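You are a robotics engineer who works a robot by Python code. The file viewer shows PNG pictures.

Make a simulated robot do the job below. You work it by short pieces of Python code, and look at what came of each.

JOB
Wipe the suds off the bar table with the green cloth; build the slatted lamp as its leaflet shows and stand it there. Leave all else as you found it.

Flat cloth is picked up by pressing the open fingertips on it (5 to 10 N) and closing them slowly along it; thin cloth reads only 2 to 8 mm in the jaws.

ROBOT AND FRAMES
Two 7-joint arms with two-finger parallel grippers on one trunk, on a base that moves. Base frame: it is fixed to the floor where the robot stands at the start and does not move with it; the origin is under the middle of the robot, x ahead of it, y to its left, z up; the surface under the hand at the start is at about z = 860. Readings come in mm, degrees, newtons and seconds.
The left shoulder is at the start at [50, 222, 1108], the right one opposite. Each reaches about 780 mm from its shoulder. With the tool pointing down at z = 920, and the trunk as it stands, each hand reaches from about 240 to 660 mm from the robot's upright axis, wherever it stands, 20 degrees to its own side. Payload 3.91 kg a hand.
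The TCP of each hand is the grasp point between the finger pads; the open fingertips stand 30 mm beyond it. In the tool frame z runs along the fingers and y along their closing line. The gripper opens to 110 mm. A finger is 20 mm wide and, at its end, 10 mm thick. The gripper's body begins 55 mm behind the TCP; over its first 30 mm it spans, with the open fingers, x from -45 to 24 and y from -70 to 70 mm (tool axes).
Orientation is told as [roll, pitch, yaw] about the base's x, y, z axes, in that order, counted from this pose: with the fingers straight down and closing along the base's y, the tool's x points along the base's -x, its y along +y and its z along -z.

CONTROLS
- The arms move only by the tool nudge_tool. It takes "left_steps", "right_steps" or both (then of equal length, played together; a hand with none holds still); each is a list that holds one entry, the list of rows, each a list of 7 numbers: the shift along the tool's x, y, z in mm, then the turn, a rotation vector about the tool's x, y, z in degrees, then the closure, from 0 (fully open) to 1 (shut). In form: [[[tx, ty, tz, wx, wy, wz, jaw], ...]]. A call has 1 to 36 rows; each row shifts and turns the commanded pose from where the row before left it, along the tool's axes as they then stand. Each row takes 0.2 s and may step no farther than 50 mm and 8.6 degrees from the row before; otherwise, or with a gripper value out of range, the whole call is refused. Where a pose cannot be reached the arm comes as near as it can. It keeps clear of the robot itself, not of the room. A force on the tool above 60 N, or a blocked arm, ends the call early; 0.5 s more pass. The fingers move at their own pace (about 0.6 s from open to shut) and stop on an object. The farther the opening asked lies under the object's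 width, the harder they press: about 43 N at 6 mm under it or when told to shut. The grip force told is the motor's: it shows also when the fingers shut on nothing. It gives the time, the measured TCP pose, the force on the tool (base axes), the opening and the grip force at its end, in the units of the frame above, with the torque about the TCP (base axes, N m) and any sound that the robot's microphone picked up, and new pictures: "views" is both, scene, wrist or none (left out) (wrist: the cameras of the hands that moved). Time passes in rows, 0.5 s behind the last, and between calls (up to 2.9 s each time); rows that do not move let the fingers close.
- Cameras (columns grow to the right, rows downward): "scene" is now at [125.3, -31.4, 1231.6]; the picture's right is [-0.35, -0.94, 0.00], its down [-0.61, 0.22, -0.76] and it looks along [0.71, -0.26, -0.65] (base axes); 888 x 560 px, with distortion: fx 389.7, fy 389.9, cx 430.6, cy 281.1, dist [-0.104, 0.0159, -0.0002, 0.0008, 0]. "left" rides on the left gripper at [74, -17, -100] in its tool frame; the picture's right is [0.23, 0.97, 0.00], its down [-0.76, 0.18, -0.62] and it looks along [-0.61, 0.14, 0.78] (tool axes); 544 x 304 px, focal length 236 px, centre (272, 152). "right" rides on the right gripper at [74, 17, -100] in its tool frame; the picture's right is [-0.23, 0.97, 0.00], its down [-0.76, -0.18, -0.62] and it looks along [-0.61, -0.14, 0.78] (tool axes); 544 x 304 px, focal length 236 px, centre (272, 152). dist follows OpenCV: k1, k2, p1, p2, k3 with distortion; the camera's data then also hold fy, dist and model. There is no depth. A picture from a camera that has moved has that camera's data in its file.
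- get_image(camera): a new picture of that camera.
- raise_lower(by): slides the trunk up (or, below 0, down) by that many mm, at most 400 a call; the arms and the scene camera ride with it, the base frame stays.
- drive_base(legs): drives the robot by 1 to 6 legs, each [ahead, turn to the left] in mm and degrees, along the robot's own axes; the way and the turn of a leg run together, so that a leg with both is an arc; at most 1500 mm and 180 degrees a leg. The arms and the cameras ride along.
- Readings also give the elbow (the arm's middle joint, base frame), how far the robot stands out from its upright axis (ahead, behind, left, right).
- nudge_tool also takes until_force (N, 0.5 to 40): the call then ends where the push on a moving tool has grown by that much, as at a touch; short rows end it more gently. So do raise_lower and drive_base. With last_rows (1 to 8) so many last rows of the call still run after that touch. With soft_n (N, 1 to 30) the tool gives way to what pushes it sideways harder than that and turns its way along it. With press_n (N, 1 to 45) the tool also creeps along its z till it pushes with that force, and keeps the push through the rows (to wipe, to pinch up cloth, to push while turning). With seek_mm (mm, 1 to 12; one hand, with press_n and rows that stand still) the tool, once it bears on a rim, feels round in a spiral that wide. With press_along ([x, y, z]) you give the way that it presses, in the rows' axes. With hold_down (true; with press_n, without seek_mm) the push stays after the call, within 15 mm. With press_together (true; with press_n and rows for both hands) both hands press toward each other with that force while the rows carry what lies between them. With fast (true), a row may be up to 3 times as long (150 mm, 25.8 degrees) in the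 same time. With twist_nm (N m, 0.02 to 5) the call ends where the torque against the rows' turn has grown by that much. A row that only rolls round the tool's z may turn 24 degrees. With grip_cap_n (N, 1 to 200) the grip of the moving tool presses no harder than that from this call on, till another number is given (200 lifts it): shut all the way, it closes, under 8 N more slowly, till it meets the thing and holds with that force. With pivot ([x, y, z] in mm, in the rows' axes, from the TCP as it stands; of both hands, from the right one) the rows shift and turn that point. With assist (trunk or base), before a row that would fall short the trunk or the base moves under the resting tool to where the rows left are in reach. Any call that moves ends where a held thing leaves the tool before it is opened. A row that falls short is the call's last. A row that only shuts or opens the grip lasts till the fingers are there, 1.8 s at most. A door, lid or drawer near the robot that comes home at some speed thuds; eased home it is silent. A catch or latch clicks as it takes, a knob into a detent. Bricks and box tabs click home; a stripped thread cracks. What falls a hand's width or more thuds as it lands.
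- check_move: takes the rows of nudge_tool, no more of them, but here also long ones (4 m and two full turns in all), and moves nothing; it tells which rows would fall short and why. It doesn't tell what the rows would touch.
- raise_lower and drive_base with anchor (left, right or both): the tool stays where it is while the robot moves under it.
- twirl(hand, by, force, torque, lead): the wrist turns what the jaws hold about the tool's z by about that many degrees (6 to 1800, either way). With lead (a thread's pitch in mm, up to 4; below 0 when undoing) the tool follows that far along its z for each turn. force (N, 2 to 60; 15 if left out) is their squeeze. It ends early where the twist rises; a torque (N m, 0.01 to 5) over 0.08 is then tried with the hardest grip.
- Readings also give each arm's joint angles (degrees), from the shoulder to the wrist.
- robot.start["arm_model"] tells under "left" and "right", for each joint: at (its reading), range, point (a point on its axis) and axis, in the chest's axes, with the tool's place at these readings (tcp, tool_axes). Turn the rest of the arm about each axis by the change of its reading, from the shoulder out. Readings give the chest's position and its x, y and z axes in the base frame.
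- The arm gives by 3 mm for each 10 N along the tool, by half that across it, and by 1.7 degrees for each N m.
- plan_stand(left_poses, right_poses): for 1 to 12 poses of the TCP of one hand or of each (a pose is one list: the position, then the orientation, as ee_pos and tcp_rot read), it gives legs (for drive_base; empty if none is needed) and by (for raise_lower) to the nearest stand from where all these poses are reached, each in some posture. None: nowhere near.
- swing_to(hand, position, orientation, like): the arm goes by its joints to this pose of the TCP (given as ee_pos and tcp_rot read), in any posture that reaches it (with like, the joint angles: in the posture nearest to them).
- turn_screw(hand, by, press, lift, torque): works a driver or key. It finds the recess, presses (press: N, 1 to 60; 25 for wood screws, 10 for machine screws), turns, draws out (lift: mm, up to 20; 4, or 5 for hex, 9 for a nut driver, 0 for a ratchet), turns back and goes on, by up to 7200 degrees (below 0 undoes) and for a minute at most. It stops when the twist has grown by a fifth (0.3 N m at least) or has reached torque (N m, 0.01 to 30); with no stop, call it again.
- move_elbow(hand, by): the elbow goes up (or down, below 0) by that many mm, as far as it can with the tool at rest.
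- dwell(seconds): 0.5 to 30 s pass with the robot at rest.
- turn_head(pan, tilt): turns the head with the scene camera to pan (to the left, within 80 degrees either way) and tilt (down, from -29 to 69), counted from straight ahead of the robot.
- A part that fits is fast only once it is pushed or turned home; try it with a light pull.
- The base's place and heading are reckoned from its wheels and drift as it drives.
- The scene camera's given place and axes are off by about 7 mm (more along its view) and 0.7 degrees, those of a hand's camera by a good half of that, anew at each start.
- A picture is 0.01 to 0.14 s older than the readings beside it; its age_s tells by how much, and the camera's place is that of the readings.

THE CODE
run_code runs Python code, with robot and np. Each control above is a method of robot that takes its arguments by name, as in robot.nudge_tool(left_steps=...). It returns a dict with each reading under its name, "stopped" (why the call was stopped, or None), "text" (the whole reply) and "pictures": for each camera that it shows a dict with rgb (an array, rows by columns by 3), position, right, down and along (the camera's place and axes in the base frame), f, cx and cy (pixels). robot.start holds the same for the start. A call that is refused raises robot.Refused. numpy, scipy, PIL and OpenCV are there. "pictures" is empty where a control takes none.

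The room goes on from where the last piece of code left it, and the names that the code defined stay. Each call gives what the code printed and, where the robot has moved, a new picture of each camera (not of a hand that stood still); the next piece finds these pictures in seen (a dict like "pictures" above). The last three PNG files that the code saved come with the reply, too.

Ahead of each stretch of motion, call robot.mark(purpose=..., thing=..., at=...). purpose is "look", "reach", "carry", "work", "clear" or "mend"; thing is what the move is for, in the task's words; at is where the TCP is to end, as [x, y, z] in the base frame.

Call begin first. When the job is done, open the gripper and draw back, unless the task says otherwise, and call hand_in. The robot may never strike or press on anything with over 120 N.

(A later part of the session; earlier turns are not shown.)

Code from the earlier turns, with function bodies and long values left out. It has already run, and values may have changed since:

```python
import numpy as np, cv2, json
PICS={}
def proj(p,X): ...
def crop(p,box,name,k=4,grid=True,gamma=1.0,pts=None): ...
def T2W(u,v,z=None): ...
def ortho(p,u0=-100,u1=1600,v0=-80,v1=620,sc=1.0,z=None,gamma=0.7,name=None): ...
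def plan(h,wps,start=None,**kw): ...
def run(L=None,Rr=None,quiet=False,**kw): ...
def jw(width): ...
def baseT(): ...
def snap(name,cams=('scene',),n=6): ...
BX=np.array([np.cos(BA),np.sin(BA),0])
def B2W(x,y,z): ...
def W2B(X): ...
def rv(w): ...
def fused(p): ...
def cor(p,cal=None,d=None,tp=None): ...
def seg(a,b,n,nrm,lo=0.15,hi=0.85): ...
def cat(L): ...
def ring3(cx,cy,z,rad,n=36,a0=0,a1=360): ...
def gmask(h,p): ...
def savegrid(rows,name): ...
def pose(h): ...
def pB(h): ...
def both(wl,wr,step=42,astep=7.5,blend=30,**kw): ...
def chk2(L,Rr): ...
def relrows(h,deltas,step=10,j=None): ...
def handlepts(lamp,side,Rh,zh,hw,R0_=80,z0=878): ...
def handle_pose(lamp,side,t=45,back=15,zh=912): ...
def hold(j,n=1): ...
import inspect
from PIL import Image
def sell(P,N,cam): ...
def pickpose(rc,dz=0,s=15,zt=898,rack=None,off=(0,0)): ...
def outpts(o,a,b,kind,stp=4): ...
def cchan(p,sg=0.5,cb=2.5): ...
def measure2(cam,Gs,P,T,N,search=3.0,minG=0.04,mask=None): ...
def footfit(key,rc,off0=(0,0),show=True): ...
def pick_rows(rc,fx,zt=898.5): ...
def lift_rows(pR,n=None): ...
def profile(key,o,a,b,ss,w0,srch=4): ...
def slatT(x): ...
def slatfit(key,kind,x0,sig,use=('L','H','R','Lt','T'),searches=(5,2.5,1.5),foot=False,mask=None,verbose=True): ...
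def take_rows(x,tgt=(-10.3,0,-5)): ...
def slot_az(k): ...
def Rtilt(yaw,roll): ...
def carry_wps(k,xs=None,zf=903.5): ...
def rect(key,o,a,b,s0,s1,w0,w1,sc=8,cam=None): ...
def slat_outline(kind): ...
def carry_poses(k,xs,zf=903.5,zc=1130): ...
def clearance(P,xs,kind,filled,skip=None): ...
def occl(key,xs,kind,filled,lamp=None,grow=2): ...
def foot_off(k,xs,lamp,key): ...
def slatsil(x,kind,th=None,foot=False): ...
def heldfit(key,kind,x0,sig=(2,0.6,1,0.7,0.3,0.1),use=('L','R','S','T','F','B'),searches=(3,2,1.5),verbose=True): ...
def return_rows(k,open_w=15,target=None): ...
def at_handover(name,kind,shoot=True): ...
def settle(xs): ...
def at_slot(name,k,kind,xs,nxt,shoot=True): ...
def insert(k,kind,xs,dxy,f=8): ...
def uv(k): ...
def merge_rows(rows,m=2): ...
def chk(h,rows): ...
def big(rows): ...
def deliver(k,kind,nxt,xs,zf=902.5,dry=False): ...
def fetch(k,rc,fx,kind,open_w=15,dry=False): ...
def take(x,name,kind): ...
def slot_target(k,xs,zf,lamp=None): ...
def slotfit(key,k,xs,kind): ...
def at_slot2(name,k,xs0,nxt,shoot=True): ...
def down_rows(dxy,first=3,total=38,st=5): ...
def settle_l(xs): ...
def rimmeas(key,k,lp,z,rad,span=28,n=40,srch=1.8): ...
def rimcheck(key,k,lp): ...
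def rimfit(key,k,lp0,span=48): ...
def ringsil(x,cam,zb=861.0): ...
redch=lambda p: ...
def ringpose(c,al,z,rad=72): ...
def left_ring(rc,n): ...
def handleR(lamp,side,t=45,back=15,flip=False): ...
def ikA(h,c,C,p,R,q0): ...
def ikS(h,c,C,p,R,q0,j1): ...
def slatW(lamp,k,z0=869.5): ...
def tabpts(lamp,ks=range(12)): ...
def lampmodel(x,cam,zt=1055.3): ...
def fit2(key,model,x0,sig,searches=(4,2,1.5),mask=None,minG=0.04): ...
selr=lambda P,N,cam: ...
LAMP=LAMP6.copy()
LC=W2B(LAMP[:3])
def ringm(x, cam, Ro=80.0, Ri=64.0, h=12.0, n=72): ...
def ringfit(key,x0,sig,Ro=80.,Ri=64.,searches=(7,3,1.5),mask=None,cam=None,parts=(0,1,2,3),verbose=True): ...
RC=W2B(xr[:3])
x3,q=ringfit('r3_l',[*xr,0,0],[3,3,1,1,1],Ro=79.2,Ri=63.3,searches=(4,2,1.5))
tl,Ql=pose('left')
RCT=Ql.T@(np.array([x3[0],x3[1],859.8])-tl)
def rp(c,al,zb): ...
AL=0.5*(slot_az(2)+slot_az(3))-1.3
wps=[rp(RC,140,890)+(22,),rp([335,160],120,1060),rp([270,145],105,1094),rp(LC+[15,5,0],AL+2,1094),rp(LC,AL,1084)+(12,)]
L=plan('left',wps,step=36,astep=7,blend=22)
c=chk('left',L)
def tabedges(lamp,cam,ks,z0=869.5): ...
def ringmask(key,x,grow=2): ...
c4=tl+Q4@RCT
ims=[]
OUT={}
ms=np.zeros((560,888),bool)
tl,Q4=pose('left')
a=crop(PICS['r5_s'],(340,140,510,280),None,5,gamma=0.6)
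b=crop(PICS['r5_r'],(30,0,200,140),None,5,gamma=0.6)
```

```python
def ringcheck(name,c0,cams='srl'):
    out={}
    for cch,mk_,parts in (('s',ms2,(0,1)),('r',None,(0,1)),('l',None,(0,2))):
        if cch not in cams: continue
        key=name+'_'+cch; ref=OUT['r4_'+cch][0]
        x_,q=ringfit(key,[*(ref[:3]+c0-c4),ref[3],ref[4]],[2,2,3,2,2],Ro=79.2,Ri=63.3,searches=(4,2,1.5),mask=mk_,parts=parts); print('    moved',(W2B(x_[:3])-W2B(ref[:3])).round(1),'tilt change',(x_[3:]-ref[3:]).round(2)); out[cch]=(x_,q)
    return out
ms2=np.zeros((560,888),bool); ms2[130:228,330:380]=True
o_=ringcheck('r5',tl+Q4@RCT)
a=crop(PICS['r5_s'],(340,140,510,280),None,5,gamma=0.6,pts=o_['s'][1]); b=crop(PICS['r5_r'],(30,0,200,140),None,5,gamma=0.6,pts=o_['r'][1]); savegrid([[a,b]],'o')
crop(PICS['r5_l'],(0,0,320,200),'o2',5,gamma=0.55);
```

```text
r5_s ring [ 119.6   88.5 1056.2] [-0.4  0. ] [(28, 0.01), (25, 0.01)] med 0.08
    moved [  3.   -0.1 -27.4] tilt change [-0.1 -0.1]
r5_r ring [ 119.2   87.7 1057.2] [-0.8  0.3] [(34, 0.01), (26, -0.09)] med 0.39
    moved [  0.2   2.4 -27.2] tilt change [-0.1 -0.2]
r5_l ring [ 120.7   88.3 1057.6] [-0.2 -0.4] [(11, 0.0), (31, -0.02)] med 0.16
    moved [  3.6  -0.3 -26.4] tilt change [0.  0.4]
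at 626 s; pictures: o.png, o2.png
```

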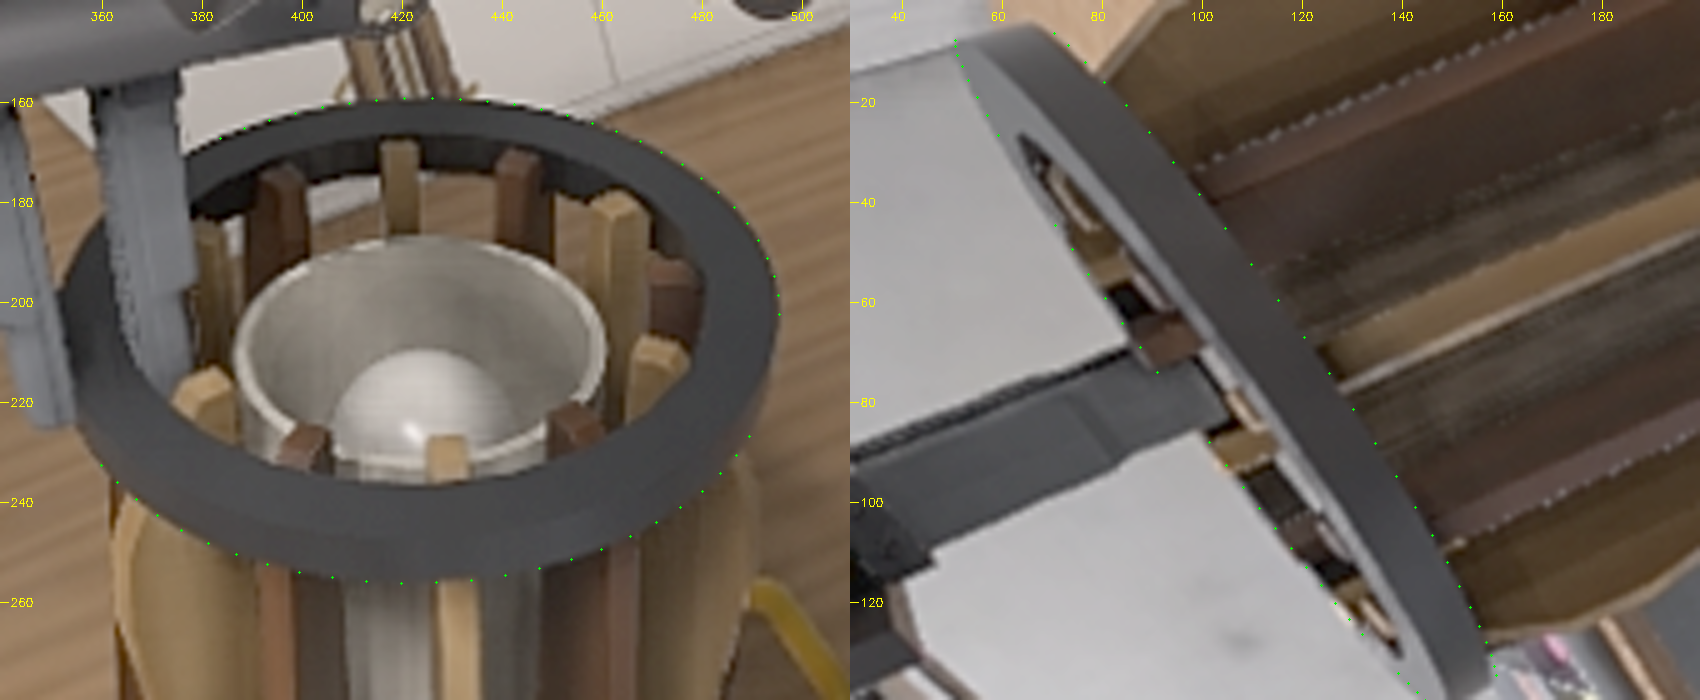

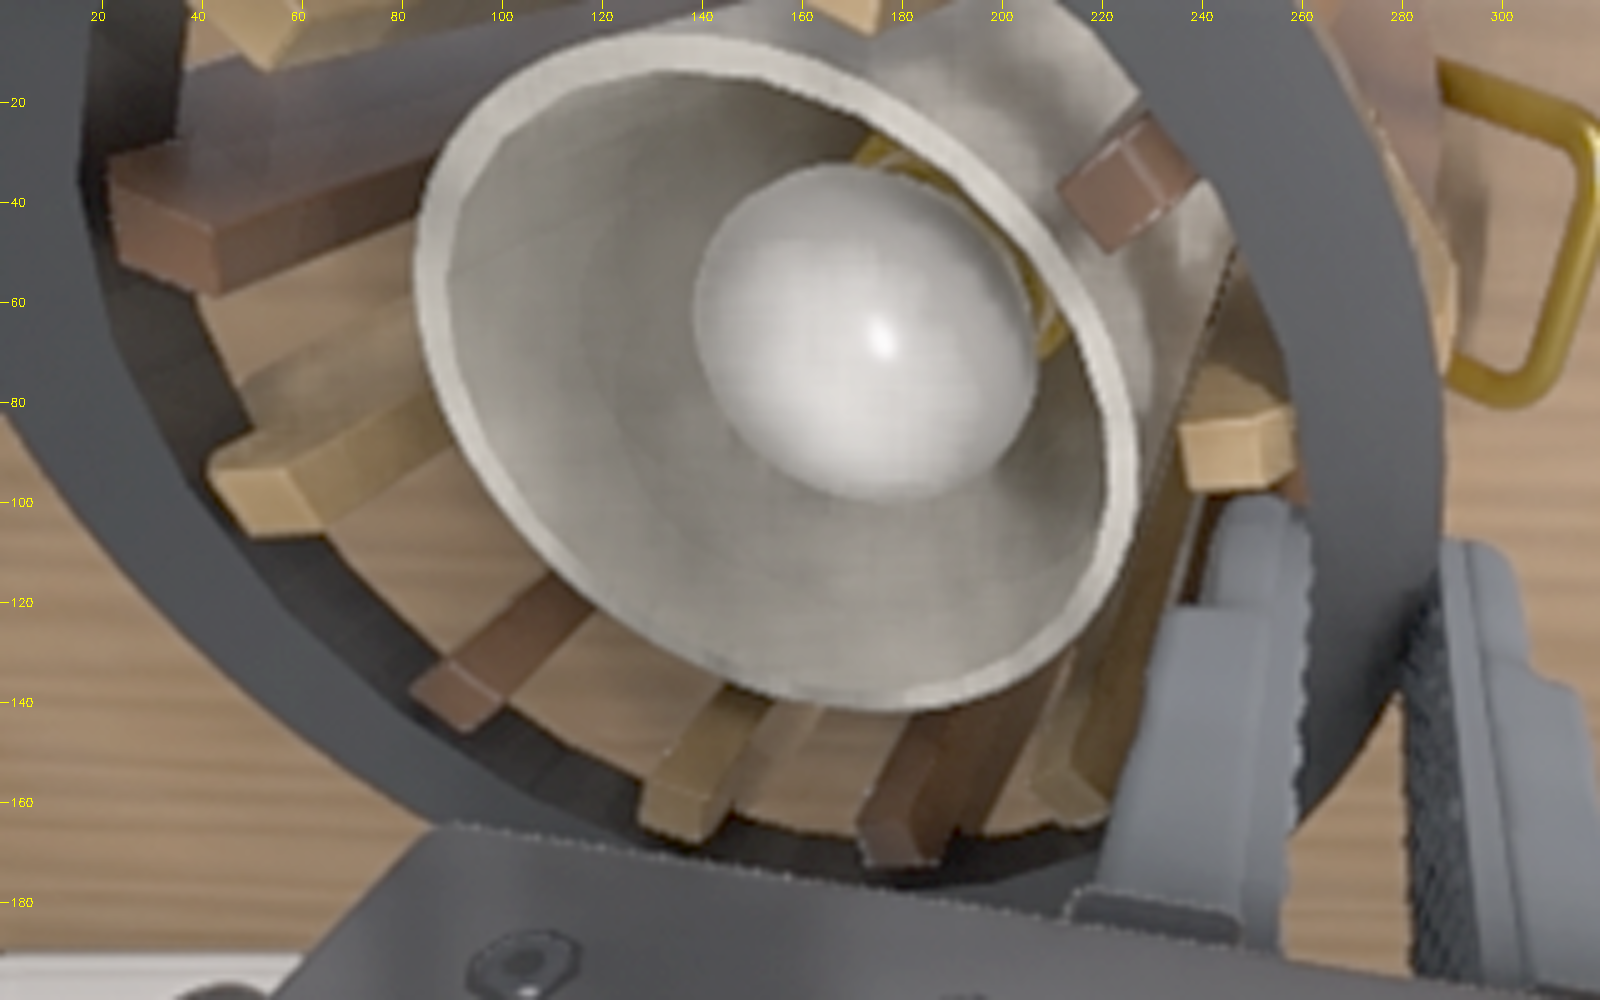

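```python
r=run(relrows('left',[(-1.2,0,-1,2),(0,0,-9,1.5)]),None,until_force=16); print(pB('left')); tl,Q4=pose('left'); print('ring',W2B(tl+Q4@RCT).round(1)); snap('r6',('scene','left','right'),n=6)
o_=ringcheck('r6',tl+Q4@RCT)
a=crop(PICS['r6_s'],(340,140,510,280),None,5,gamma=0.6); b=crop(PICS['r6_r'],(30,0,200,140),None,5,gamma=0.6); savegrid([[a,b]],'o')
```

```text
t 628.5 stopped stopped in row 7 (left hand): the force on the tool changed by as much as was asked; the commanded pose now lies on the row's line, as far along as the tool got base [281.0, 221.8, -53.1] chest z 1213.5
  left [613.1, -92.7, 1093.1] [-0.9, -0.2, -33.4] F [-0.5, -0.1, 1.9] M [0.06, -0.05, 0.0] w 14.2 43.6 q [92.8, 25.8, -80.9, 93.4, -87.0, 99.2, -92.5] el [740.5, 163.6, 1230.1]
  >> left joints allow a turn about the tool's z of: [80.0, -260.0]
  >> stops so far: 2
  >> stopped in row 7 (left hand): the force on the tool changed by as much as was asked; the commanded pose now lies on the row's line, as far along as the tool got
([136.7, 158.4, 1092.0], [-0.9, -0.22, -14.34])
ring [ 118.7   88.5 1058.4]
r6_s ring [ 117.5   88.1 1057.3] [-0.6  0.1] [(29, 0.03), (25, -0.02)] med 0.11
    moved [  1.   -0.6 -26.3] tilt change [-0.3  0.1]
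r6_r ring [ 118.1   86.  1057.6] [-1.2  0.4] [(33, -0.03), (26, -0.1)] med 0.29
    moved [ -1.    0.7 -26.9] tilt change [-0.5 -0.1]
r6_l ring [ 118.4   88.7 1058.2] [-0.7 -0.3] [(11, 0.03), (31, 0.0)] med 0.15
    moved [  1.3   0.1 -25.8] tilt change [-0.4  0.5]
at 628 s; pictures: scene, o.png
```

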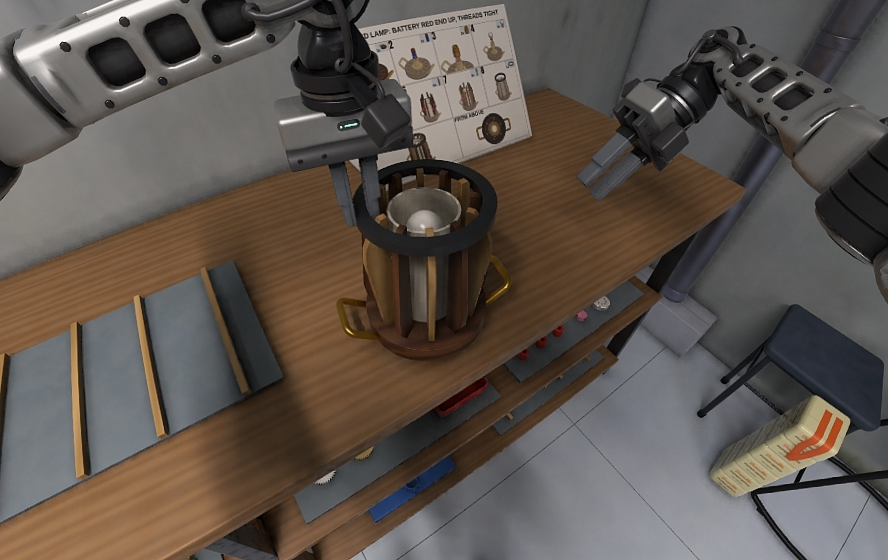

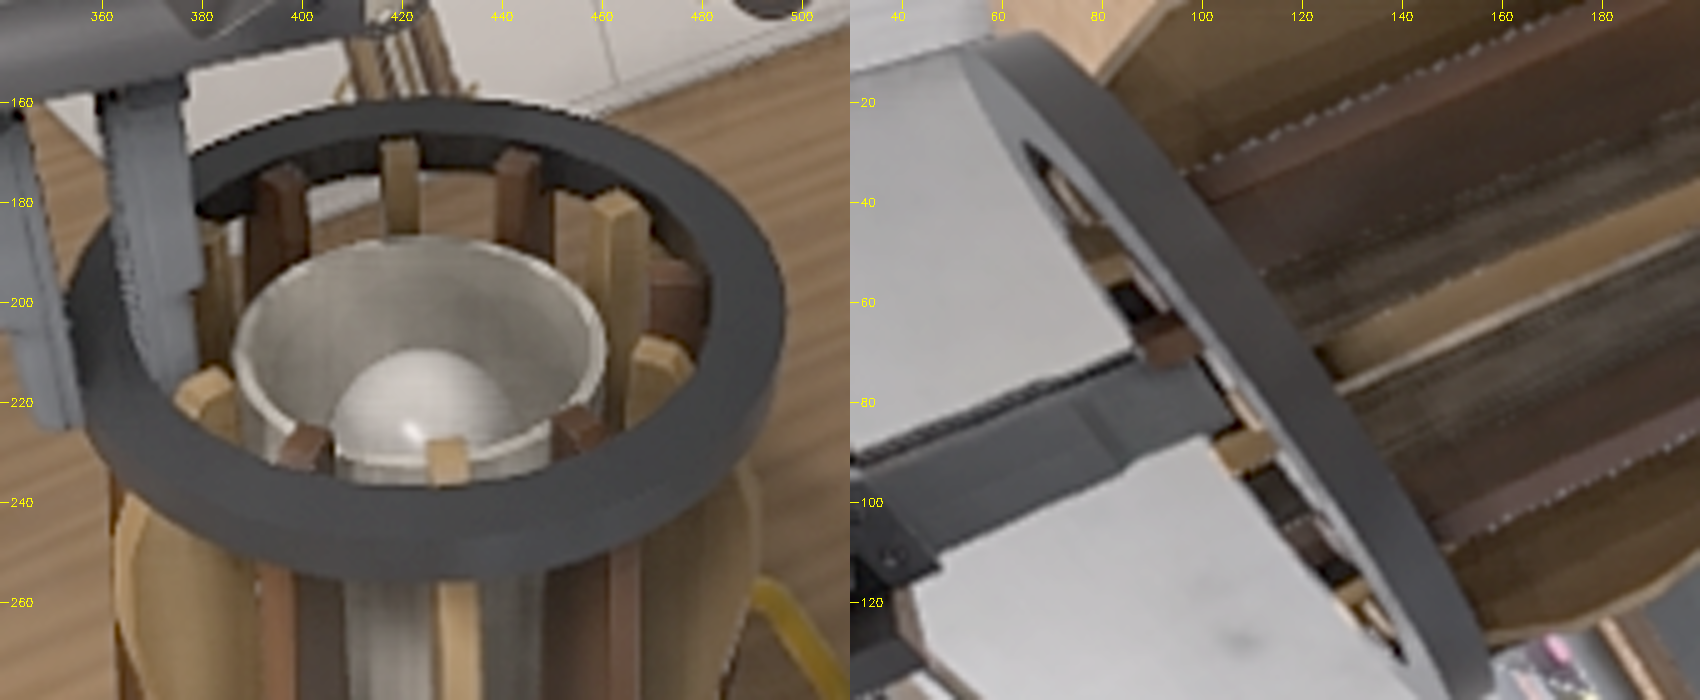

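```python
robot.mark(purpose='clear',thing='top ring',at=[float(v) for v in tl+[0,0,30]])
jo=jw(20.5); r=run(hold(jo,1)+relrows('left',[(0,0,6,6),(0,0,24,12)],j=jo),None); print(pB('left')); snap('r7',('scene','left','right'),n=8)
ms2[:]=False; ms2[130:200,330:380]=True
o_=ringcheck('r7',np.array([LAMP[0],LAMP[1],1056.]))
a=crop(PICS['r7_s'],(340,140,510,280),None,5,gamma=0.6); b=crop(PICS['r7_r'],(30,0,200,140),None,5,gamma=0.6); savegrid([[a,b]],'o')
crop(PICS['r7_l'],(30,0,320,200),'o2',5,gamma=0.55);
```

```text
t 630.0 stopped None base [281.0, 221.8, -53.1] chest z 1216.3
  left [611.6, -92.9, 1121.8] [-0.2, 0.1, -33.5] F [-0.1, 0.7, 0.3] M [0.0, 0.04, 0.03] w 20.1 0.1 q [96.4, 25.0, -80.8, 91.6, -83.7, 101.4, -92.8] el [740.1, 159.9, 1252.4]
  >> left joints allow a turn about the tool's z of: [80.0, -270.0]
  >> stops so far: 2
([135.8, 157.9, 1121.2], [-0.26, 0.1, -14.39])
r7_s ring [ 118.1   88.5 1056.1] [-0.  -0.2] [(32, 0.0), (25, -0.01)] med 0.09
    moved [  1.6  -0.2 -27.5] tilt change [ 0.3 -0.3]
r7_r ring [ 118.5   86.2 1056.8] [-0.6  0.1] [(36, -0.03), (26, -0.07)] med 0.35
    moved [ -0.6   0.8 -27.6] tilt change [ 0.1 -0.4]
r7_l ring [ 118.8   88.4 1057.4] [-0.2 -0.2] [(35, 0.03), (39, 0.02)] med 0.09
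    moved [  1.7  -0.1 -26.6] tilt change [0.1 0.6]
at 630 s; pictures: scene, left, o.png, o2.png
```

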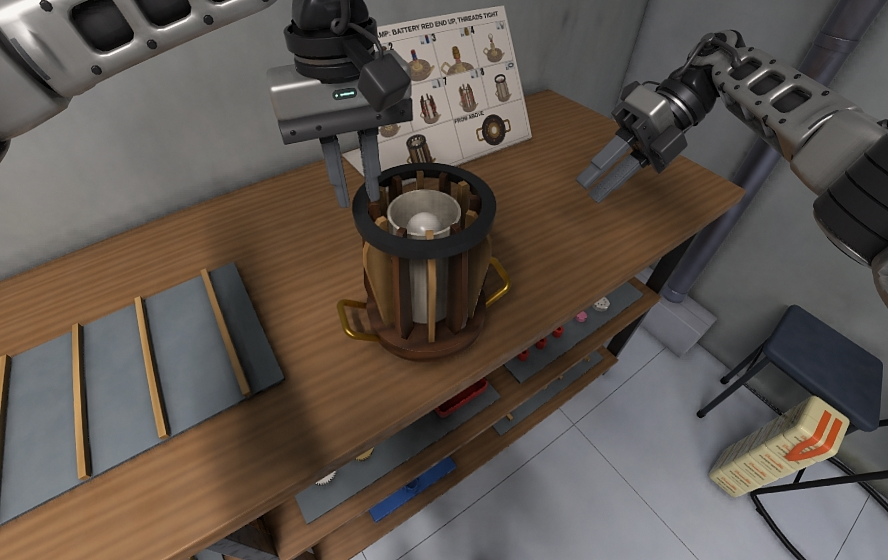

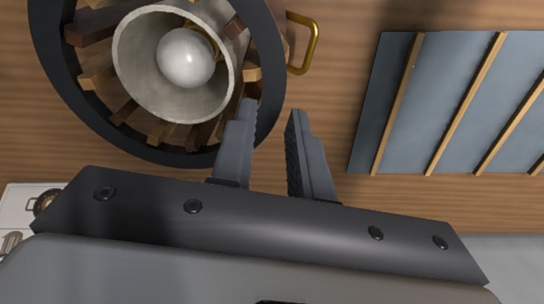

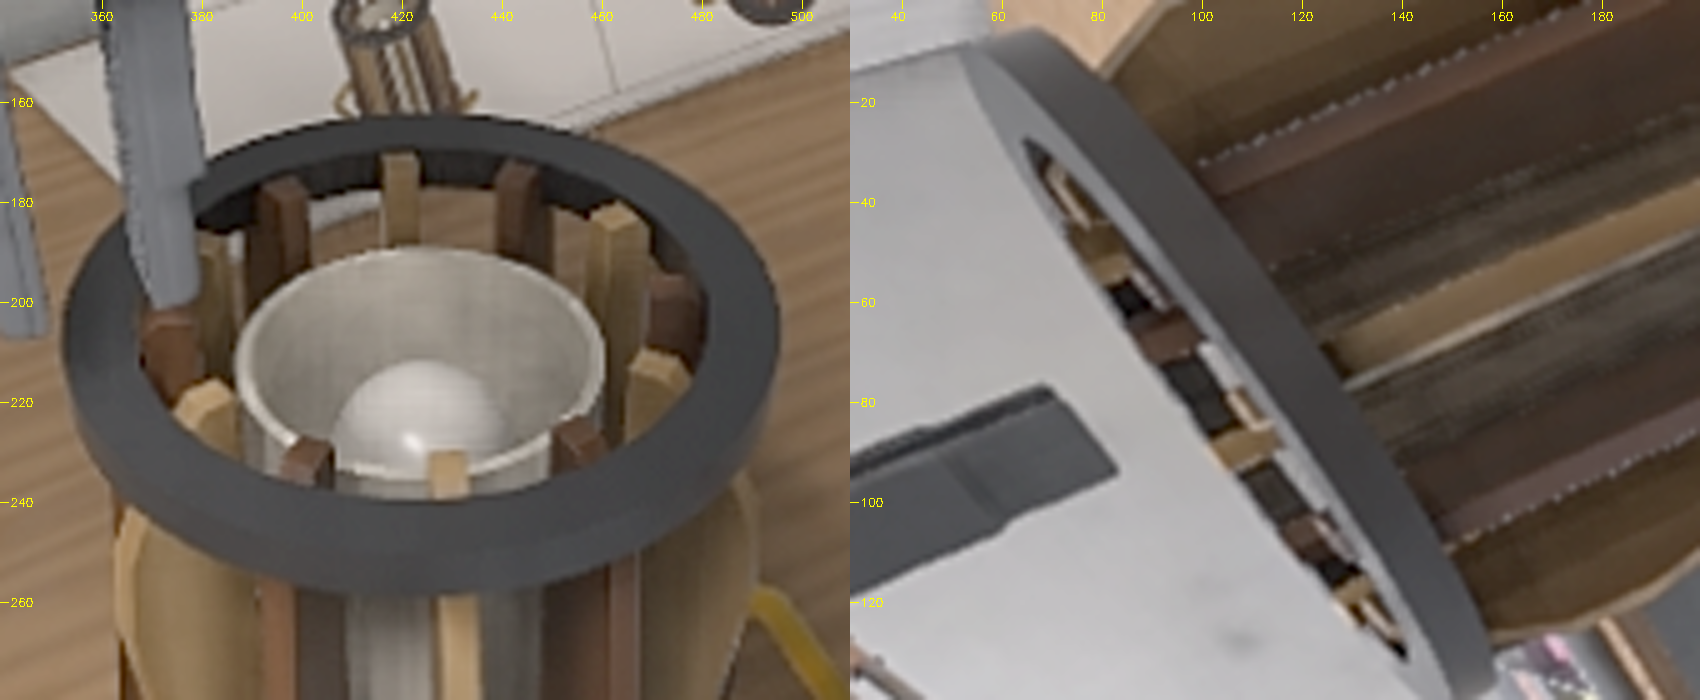

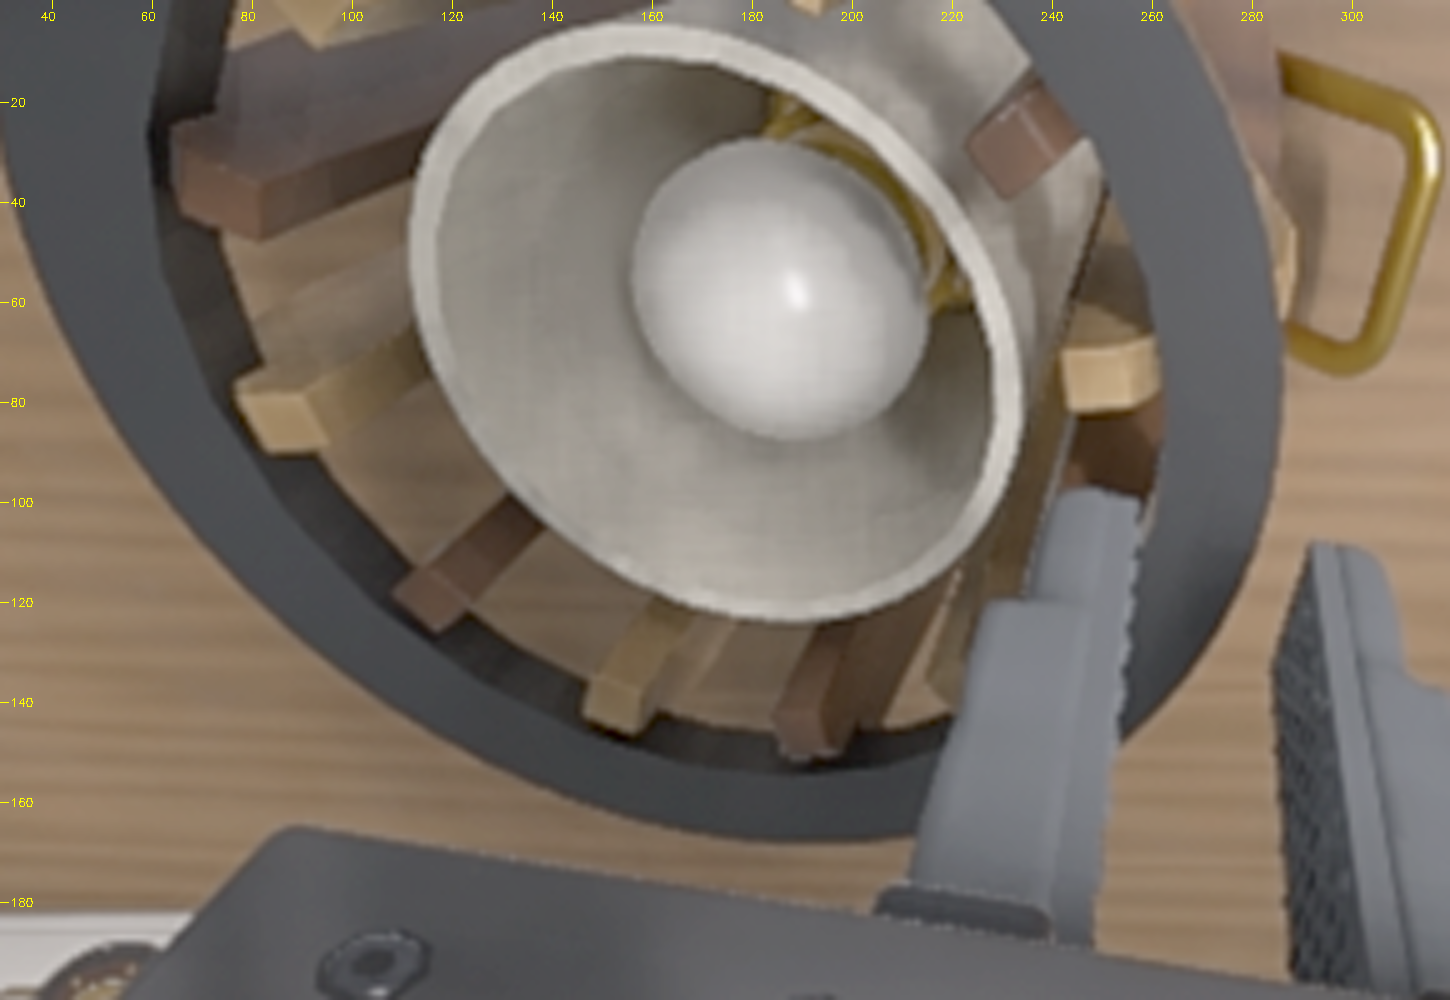

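```python
def tabtops(lamp,cam,ks,z0):
    L=[]
    for k in ks:
        o,a,b,c=slatW(lamp,k,z0); X=lambda s,w,t:o+s*a+w*b+t*3.5*c; d=cam['position']-X(195,5,0); sc=np.sign(d@c)
        L+=[seg(X(200,8.6,-1),X(200,8.6,1),5,b,0.15,0.85),seg(X(188,12.5,-sc),X(196,12.5,-sc),4,-sc*c),seg(X(188,0,sc),X(199,0,sc),4,sc*c)]
    return cat(L)
for Yf in (87,90):
    c_=B2W(118.3,Yf,0); cam=cor(PICS['r1_r'])
    xt,n_,md=fit2('r1_r',lambda x,cam:tabtops([*(c_+x[0]*BX)[:2],0,LAMP[3]],cam,[0,1,3],x[1]),[0,869.5],[3,3],searches=(3,2,1.5))
    xg,q=ringfit('r7_r',[c_[0],c_[1],1056,-0.3,0],[0.05,0.05,3,1,1],Ro=79.2,Ri=63.3,searches=(3,2,1.5),parts=(0,1,2))
    print(Yf,'tab top z',xt[1]+200,xt[0],n_,md,'ring top z',xg[2]+12)
a=crop(PICS['r1_r'],(60,30,150,130),None,9,gamma=0.6,pts=proj(cam,tabtops([*(c_+xt[0]*BX)[:2],0,LAMP[3]],cam,[0,1,3],xt[1])[0])); b=crop(PICS['r7_r'],(60,30,150,130),None,9,gamma=0.6); savegrid([[a,b]],'o')
```

```text
r7_r ring [ 118.3   87.  1057.2] [-0.4  0.1] [(37, 0.21), (26, -0.42), (59, -0.16)] med 0.45
87 tab top z 1070.2508241286105 -1.2909672687875366 36 0.28 ring top z 1069.2009291517945
r7_r ring [ 118.3   90.  1056.9] [-0.3 -0. ] [(35, 0.24), (26, -0.49), (60, -0.22)] med 0.43
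90 tab top z 1070.0773200822007 -0.9912965851335522 34 0.24 ring top z 1068.8949221456614
at 630 s; pictures: o.png
```

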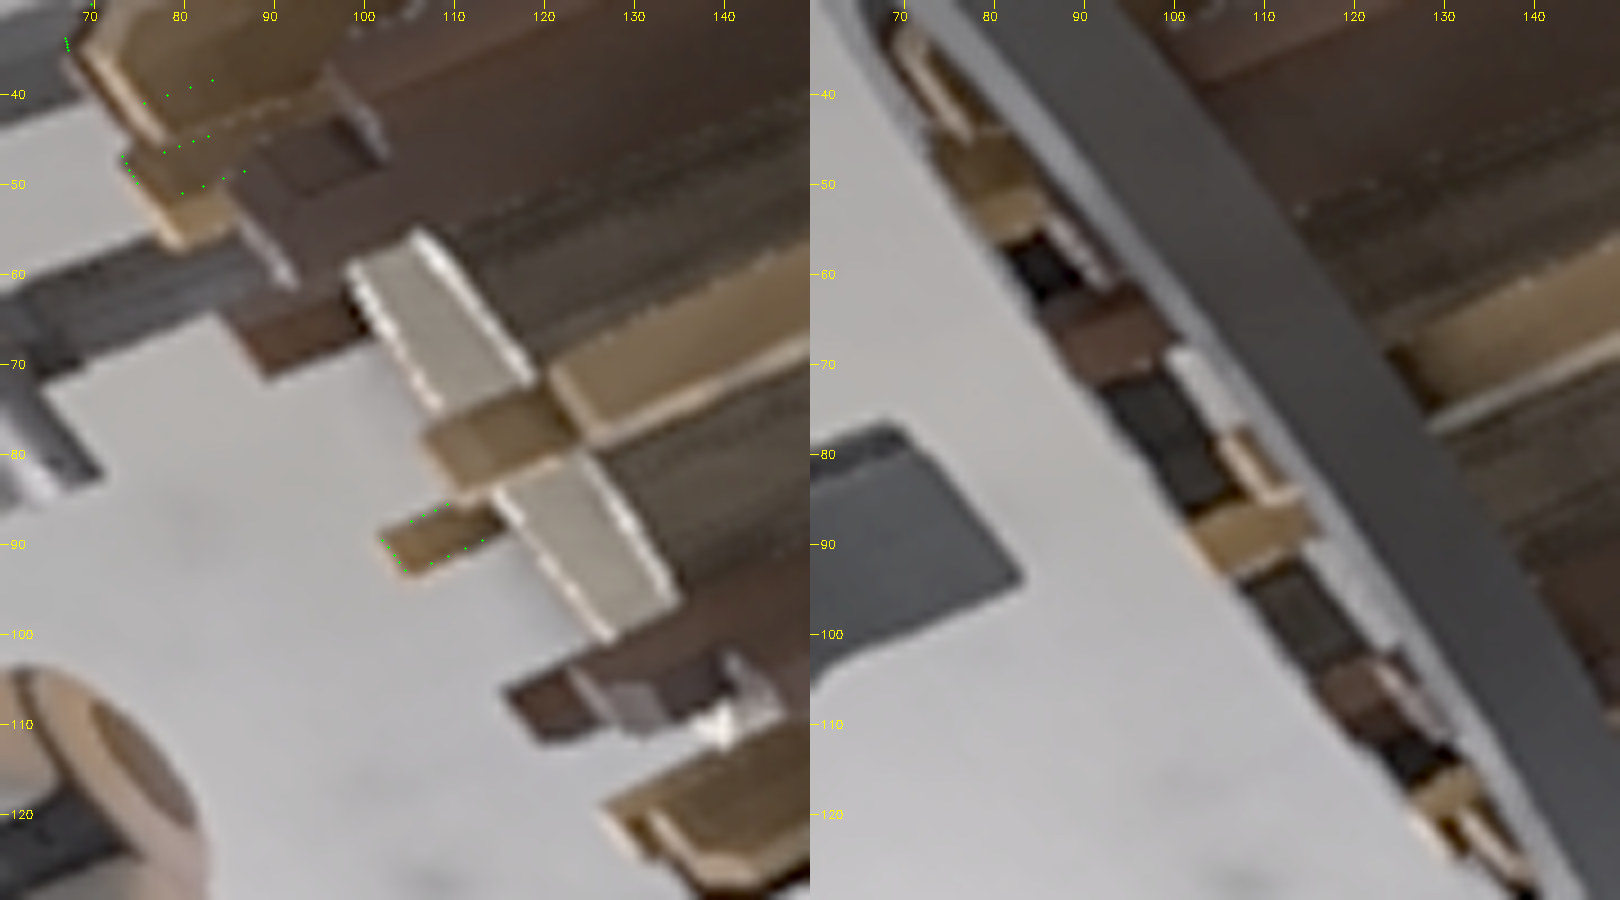

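```python
for k in ('h3','h4','h5','b1','b5','b7','w1'):
    p=PICS[k]; print(k,np.round(p['position']),np.round(p['along'],2))
savegrid([[PICS[k]['rgb'].astype(np.uint8) for k in ks] for ks in (('h2','h3'),('h4','h5'))],'o')
savegrid([[PICS[k]['rgb'].astype(np.uint8) for k in ks] for ks in (('b1','b2'),('b6','b7'))],'o2')
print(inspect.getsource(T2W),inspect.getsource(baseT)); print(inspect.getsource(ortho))
```

```text
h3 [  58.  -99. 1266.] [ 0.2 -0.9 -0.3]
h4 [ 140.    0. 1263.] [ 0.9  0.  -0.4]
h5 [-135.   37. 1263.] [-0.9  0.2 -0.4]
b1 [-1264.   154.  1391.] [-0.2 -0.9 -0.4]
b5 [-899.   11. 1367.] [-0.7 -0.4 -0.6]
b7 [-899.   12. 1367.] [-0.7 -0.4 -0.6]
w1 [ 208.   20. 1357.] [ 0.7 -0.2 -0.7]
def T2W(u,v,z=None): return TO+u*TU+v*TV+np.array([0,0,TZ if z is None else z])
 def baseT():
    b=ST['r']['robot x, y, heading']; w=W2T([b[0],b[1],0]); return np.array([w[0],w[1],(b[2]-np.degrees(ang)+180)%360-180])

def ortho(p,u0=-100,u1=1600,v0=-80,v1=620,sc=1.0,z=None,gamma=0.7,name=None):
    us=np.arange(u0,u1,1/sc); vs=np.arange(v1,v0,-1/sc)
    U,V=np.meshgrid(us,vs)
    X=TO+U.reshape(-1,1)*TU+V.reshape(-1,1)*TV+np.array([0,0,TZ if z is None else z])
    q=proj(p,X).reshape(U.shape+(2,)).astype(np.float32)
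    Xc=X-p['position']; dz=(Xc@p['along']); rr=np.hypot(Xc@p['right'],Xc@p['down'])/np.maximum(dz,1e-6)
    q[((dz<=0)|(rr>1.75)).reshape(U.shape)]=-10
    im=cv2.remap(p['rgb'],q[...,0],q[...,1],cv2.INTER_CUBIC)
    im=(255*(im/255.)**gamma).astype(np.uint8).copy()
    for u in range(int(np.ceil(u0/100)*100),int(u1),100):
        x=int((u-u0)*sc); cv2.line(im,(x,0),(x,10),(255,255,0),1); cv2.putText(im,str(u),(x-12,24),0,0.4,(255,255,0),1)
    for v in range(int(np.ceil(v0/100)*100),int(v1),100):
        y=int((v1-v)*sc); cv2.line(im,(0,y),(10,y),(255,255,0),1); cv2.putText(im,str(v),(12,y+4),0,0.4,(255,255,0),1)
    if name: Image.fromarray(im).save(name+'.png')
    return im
at 630 s; pictures: o.png, o2.png
```

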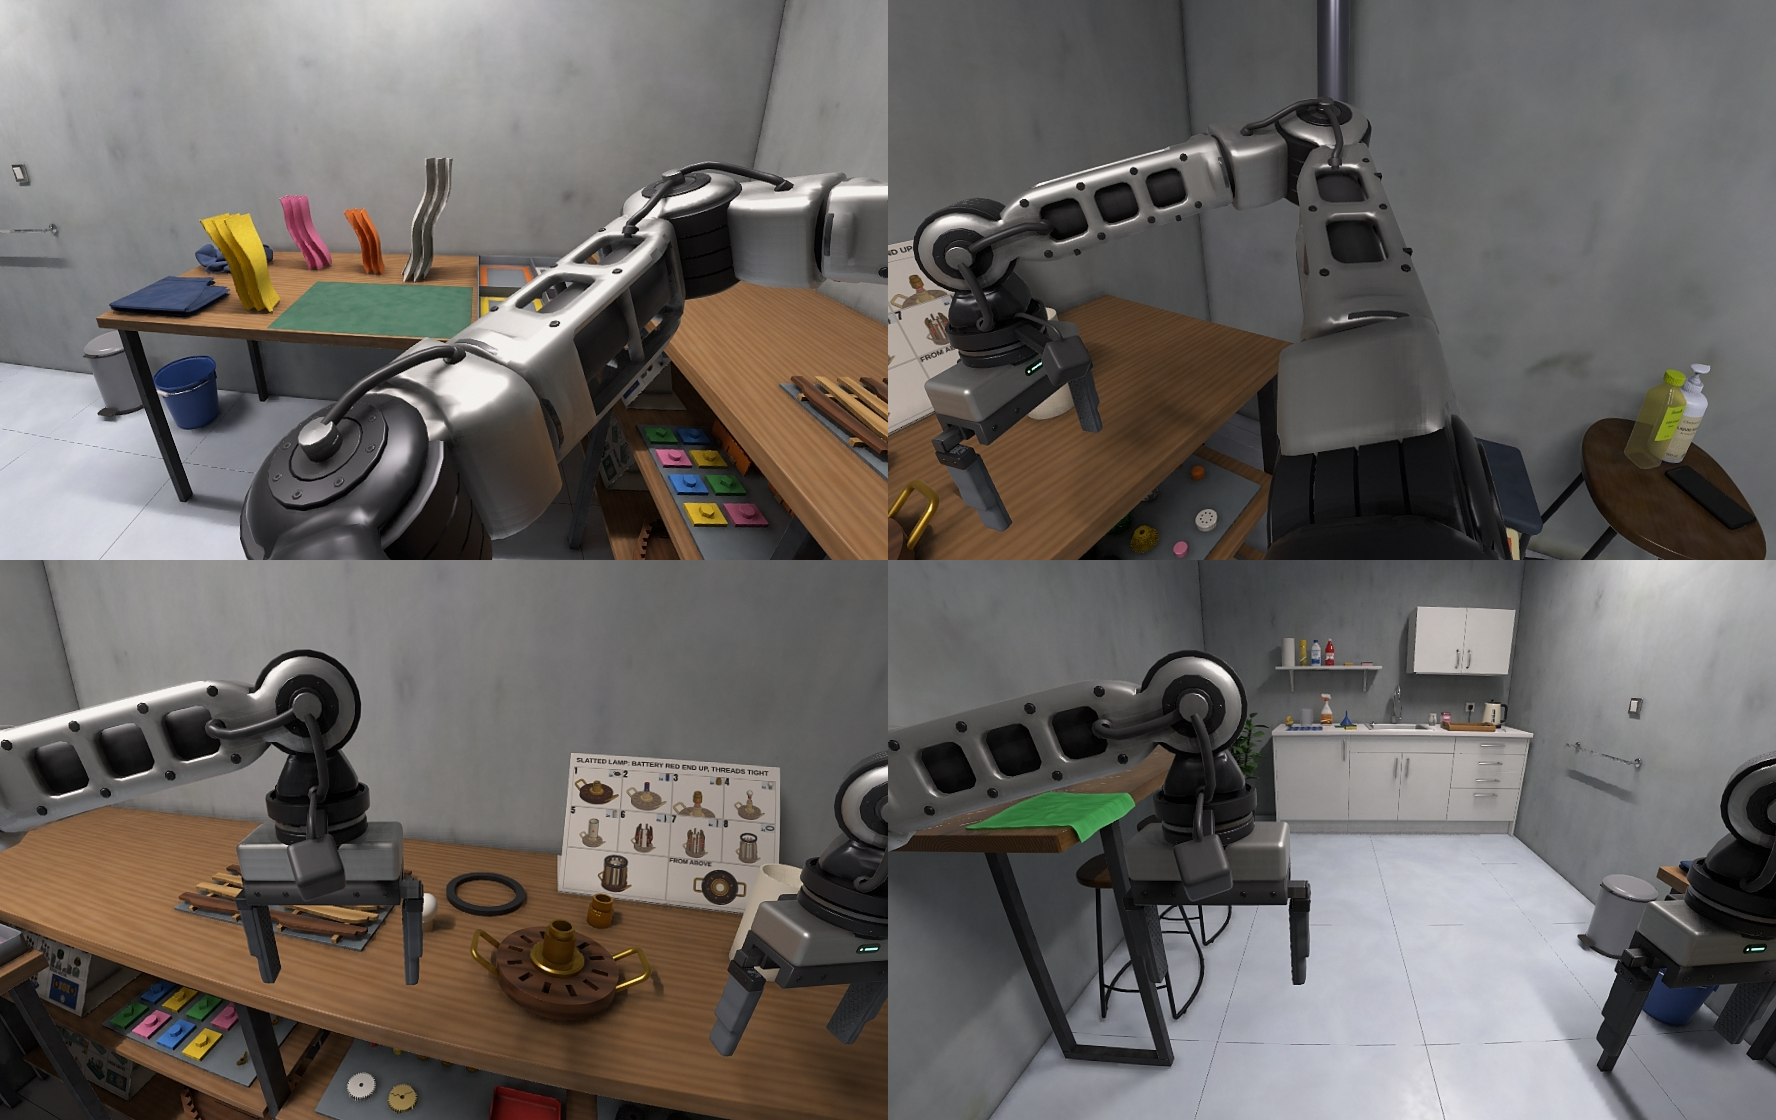

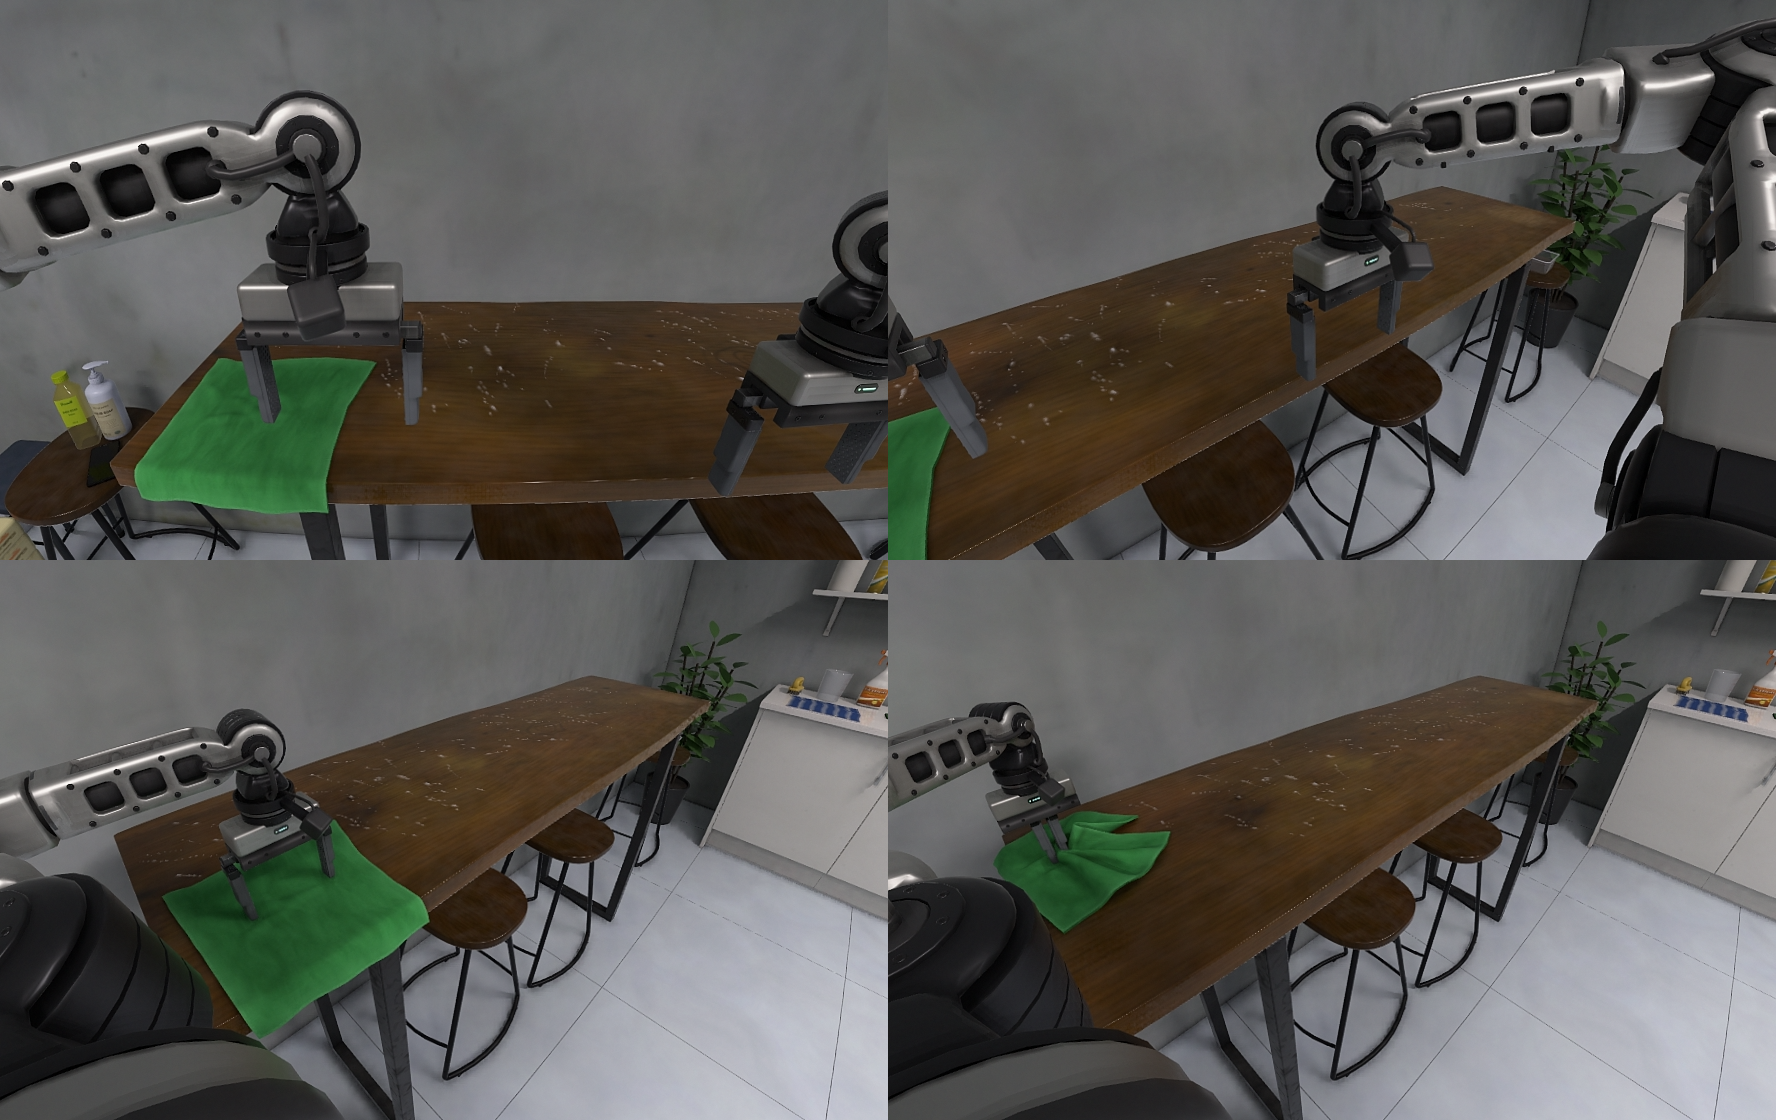

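```python
LAMP[:2]=B2W(118.0,88.9,0)[:2]
pL,RL=handleR(LAMP,1); pH,RH=handleR(LAMP,-1,flip=True); JH=jw(32)
def lw(r_,z_,t_):
    p,R=handle_pose(LAMP,1,t_,0); a=np.radians(LAMP[3]+75); return np.array([LAMP[0]+r_*np.cos(a),LAMP[1]+r_*np.sin(a),z_]),R
wl=[(*lw(150,1105,12),jw(26)),(*lw(185,1005,40),JH),(pL-50*RL[:,2],RL,JH,22)]
wr=[(pH-50*RH[:,2],RH,JH)]
L,Rr=both(wl,wr,step=36,astep=7,blend=30); c=chk2(L+[[0,0,50,0,0,0,JH]],Rr+[[0,0,50,0,0,0,JH]]); print(len(L),c)
if c.startswith('every'):
    robot.mark(purpose='reach',thing='slatted lamp (both handles)',at=[float(v) for v in pL])
    r=run(L,Rr); print(pB('left'),pB('right')); snap('g0',('scene','left','right'),n=6)
    H_=np.vstack([handlepts(LAMP,s_,119,912,38) for s_ in (1,-1)])
    savegrid([[crop(PICS['g0_'+k],(170,0,370,170),None,4,gamma=0.7,pts=proj(cor(PICS['g0_'+k]),H_)) for k in 'lr']],'o')
```

```text
10 every row is in reach
t 632.4 stopped None base [281.0, 221.8, -53.1] chest z 1216.2
  left [663.0, -12.2, 958.3] [-44.9, -0.2, -32.4] F [0.8, -0.5, -1.1] M [0.01, 0.0, 0.0] w 31.9 0.1 q [56.7, 66.4, -75.6, 114.6, -85.3, 40.1, -123.8] el [770.4, 380.4, 1145.2]
  right [486.0, -292.1, 956.7] [-44.7, -0.1, 147.9] F [0.5, -1.1, -0.9] M [-0.02, 0.03, 0.0] w 32.7 0.1 q [71.1, 28.8, -76.0, 49.7, -60.7, 85.7, -5.7] el [185.2, -233.4, 1134.1]
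  >> left joints allow a turn about the tool's z of: [50.0, -290.0]
  >> right joints allow a turn about the tool's z of: [180.0, -170.0]
  >> stops so far: 2
([157.3, 250.3, 958.1], [-44.86, -0.21, -13.26]) ([80.7, -71.0, 956.7], [-44.68, -0.06, 167.03])
at 632 s; pictures: scene, right, left, o.png
```

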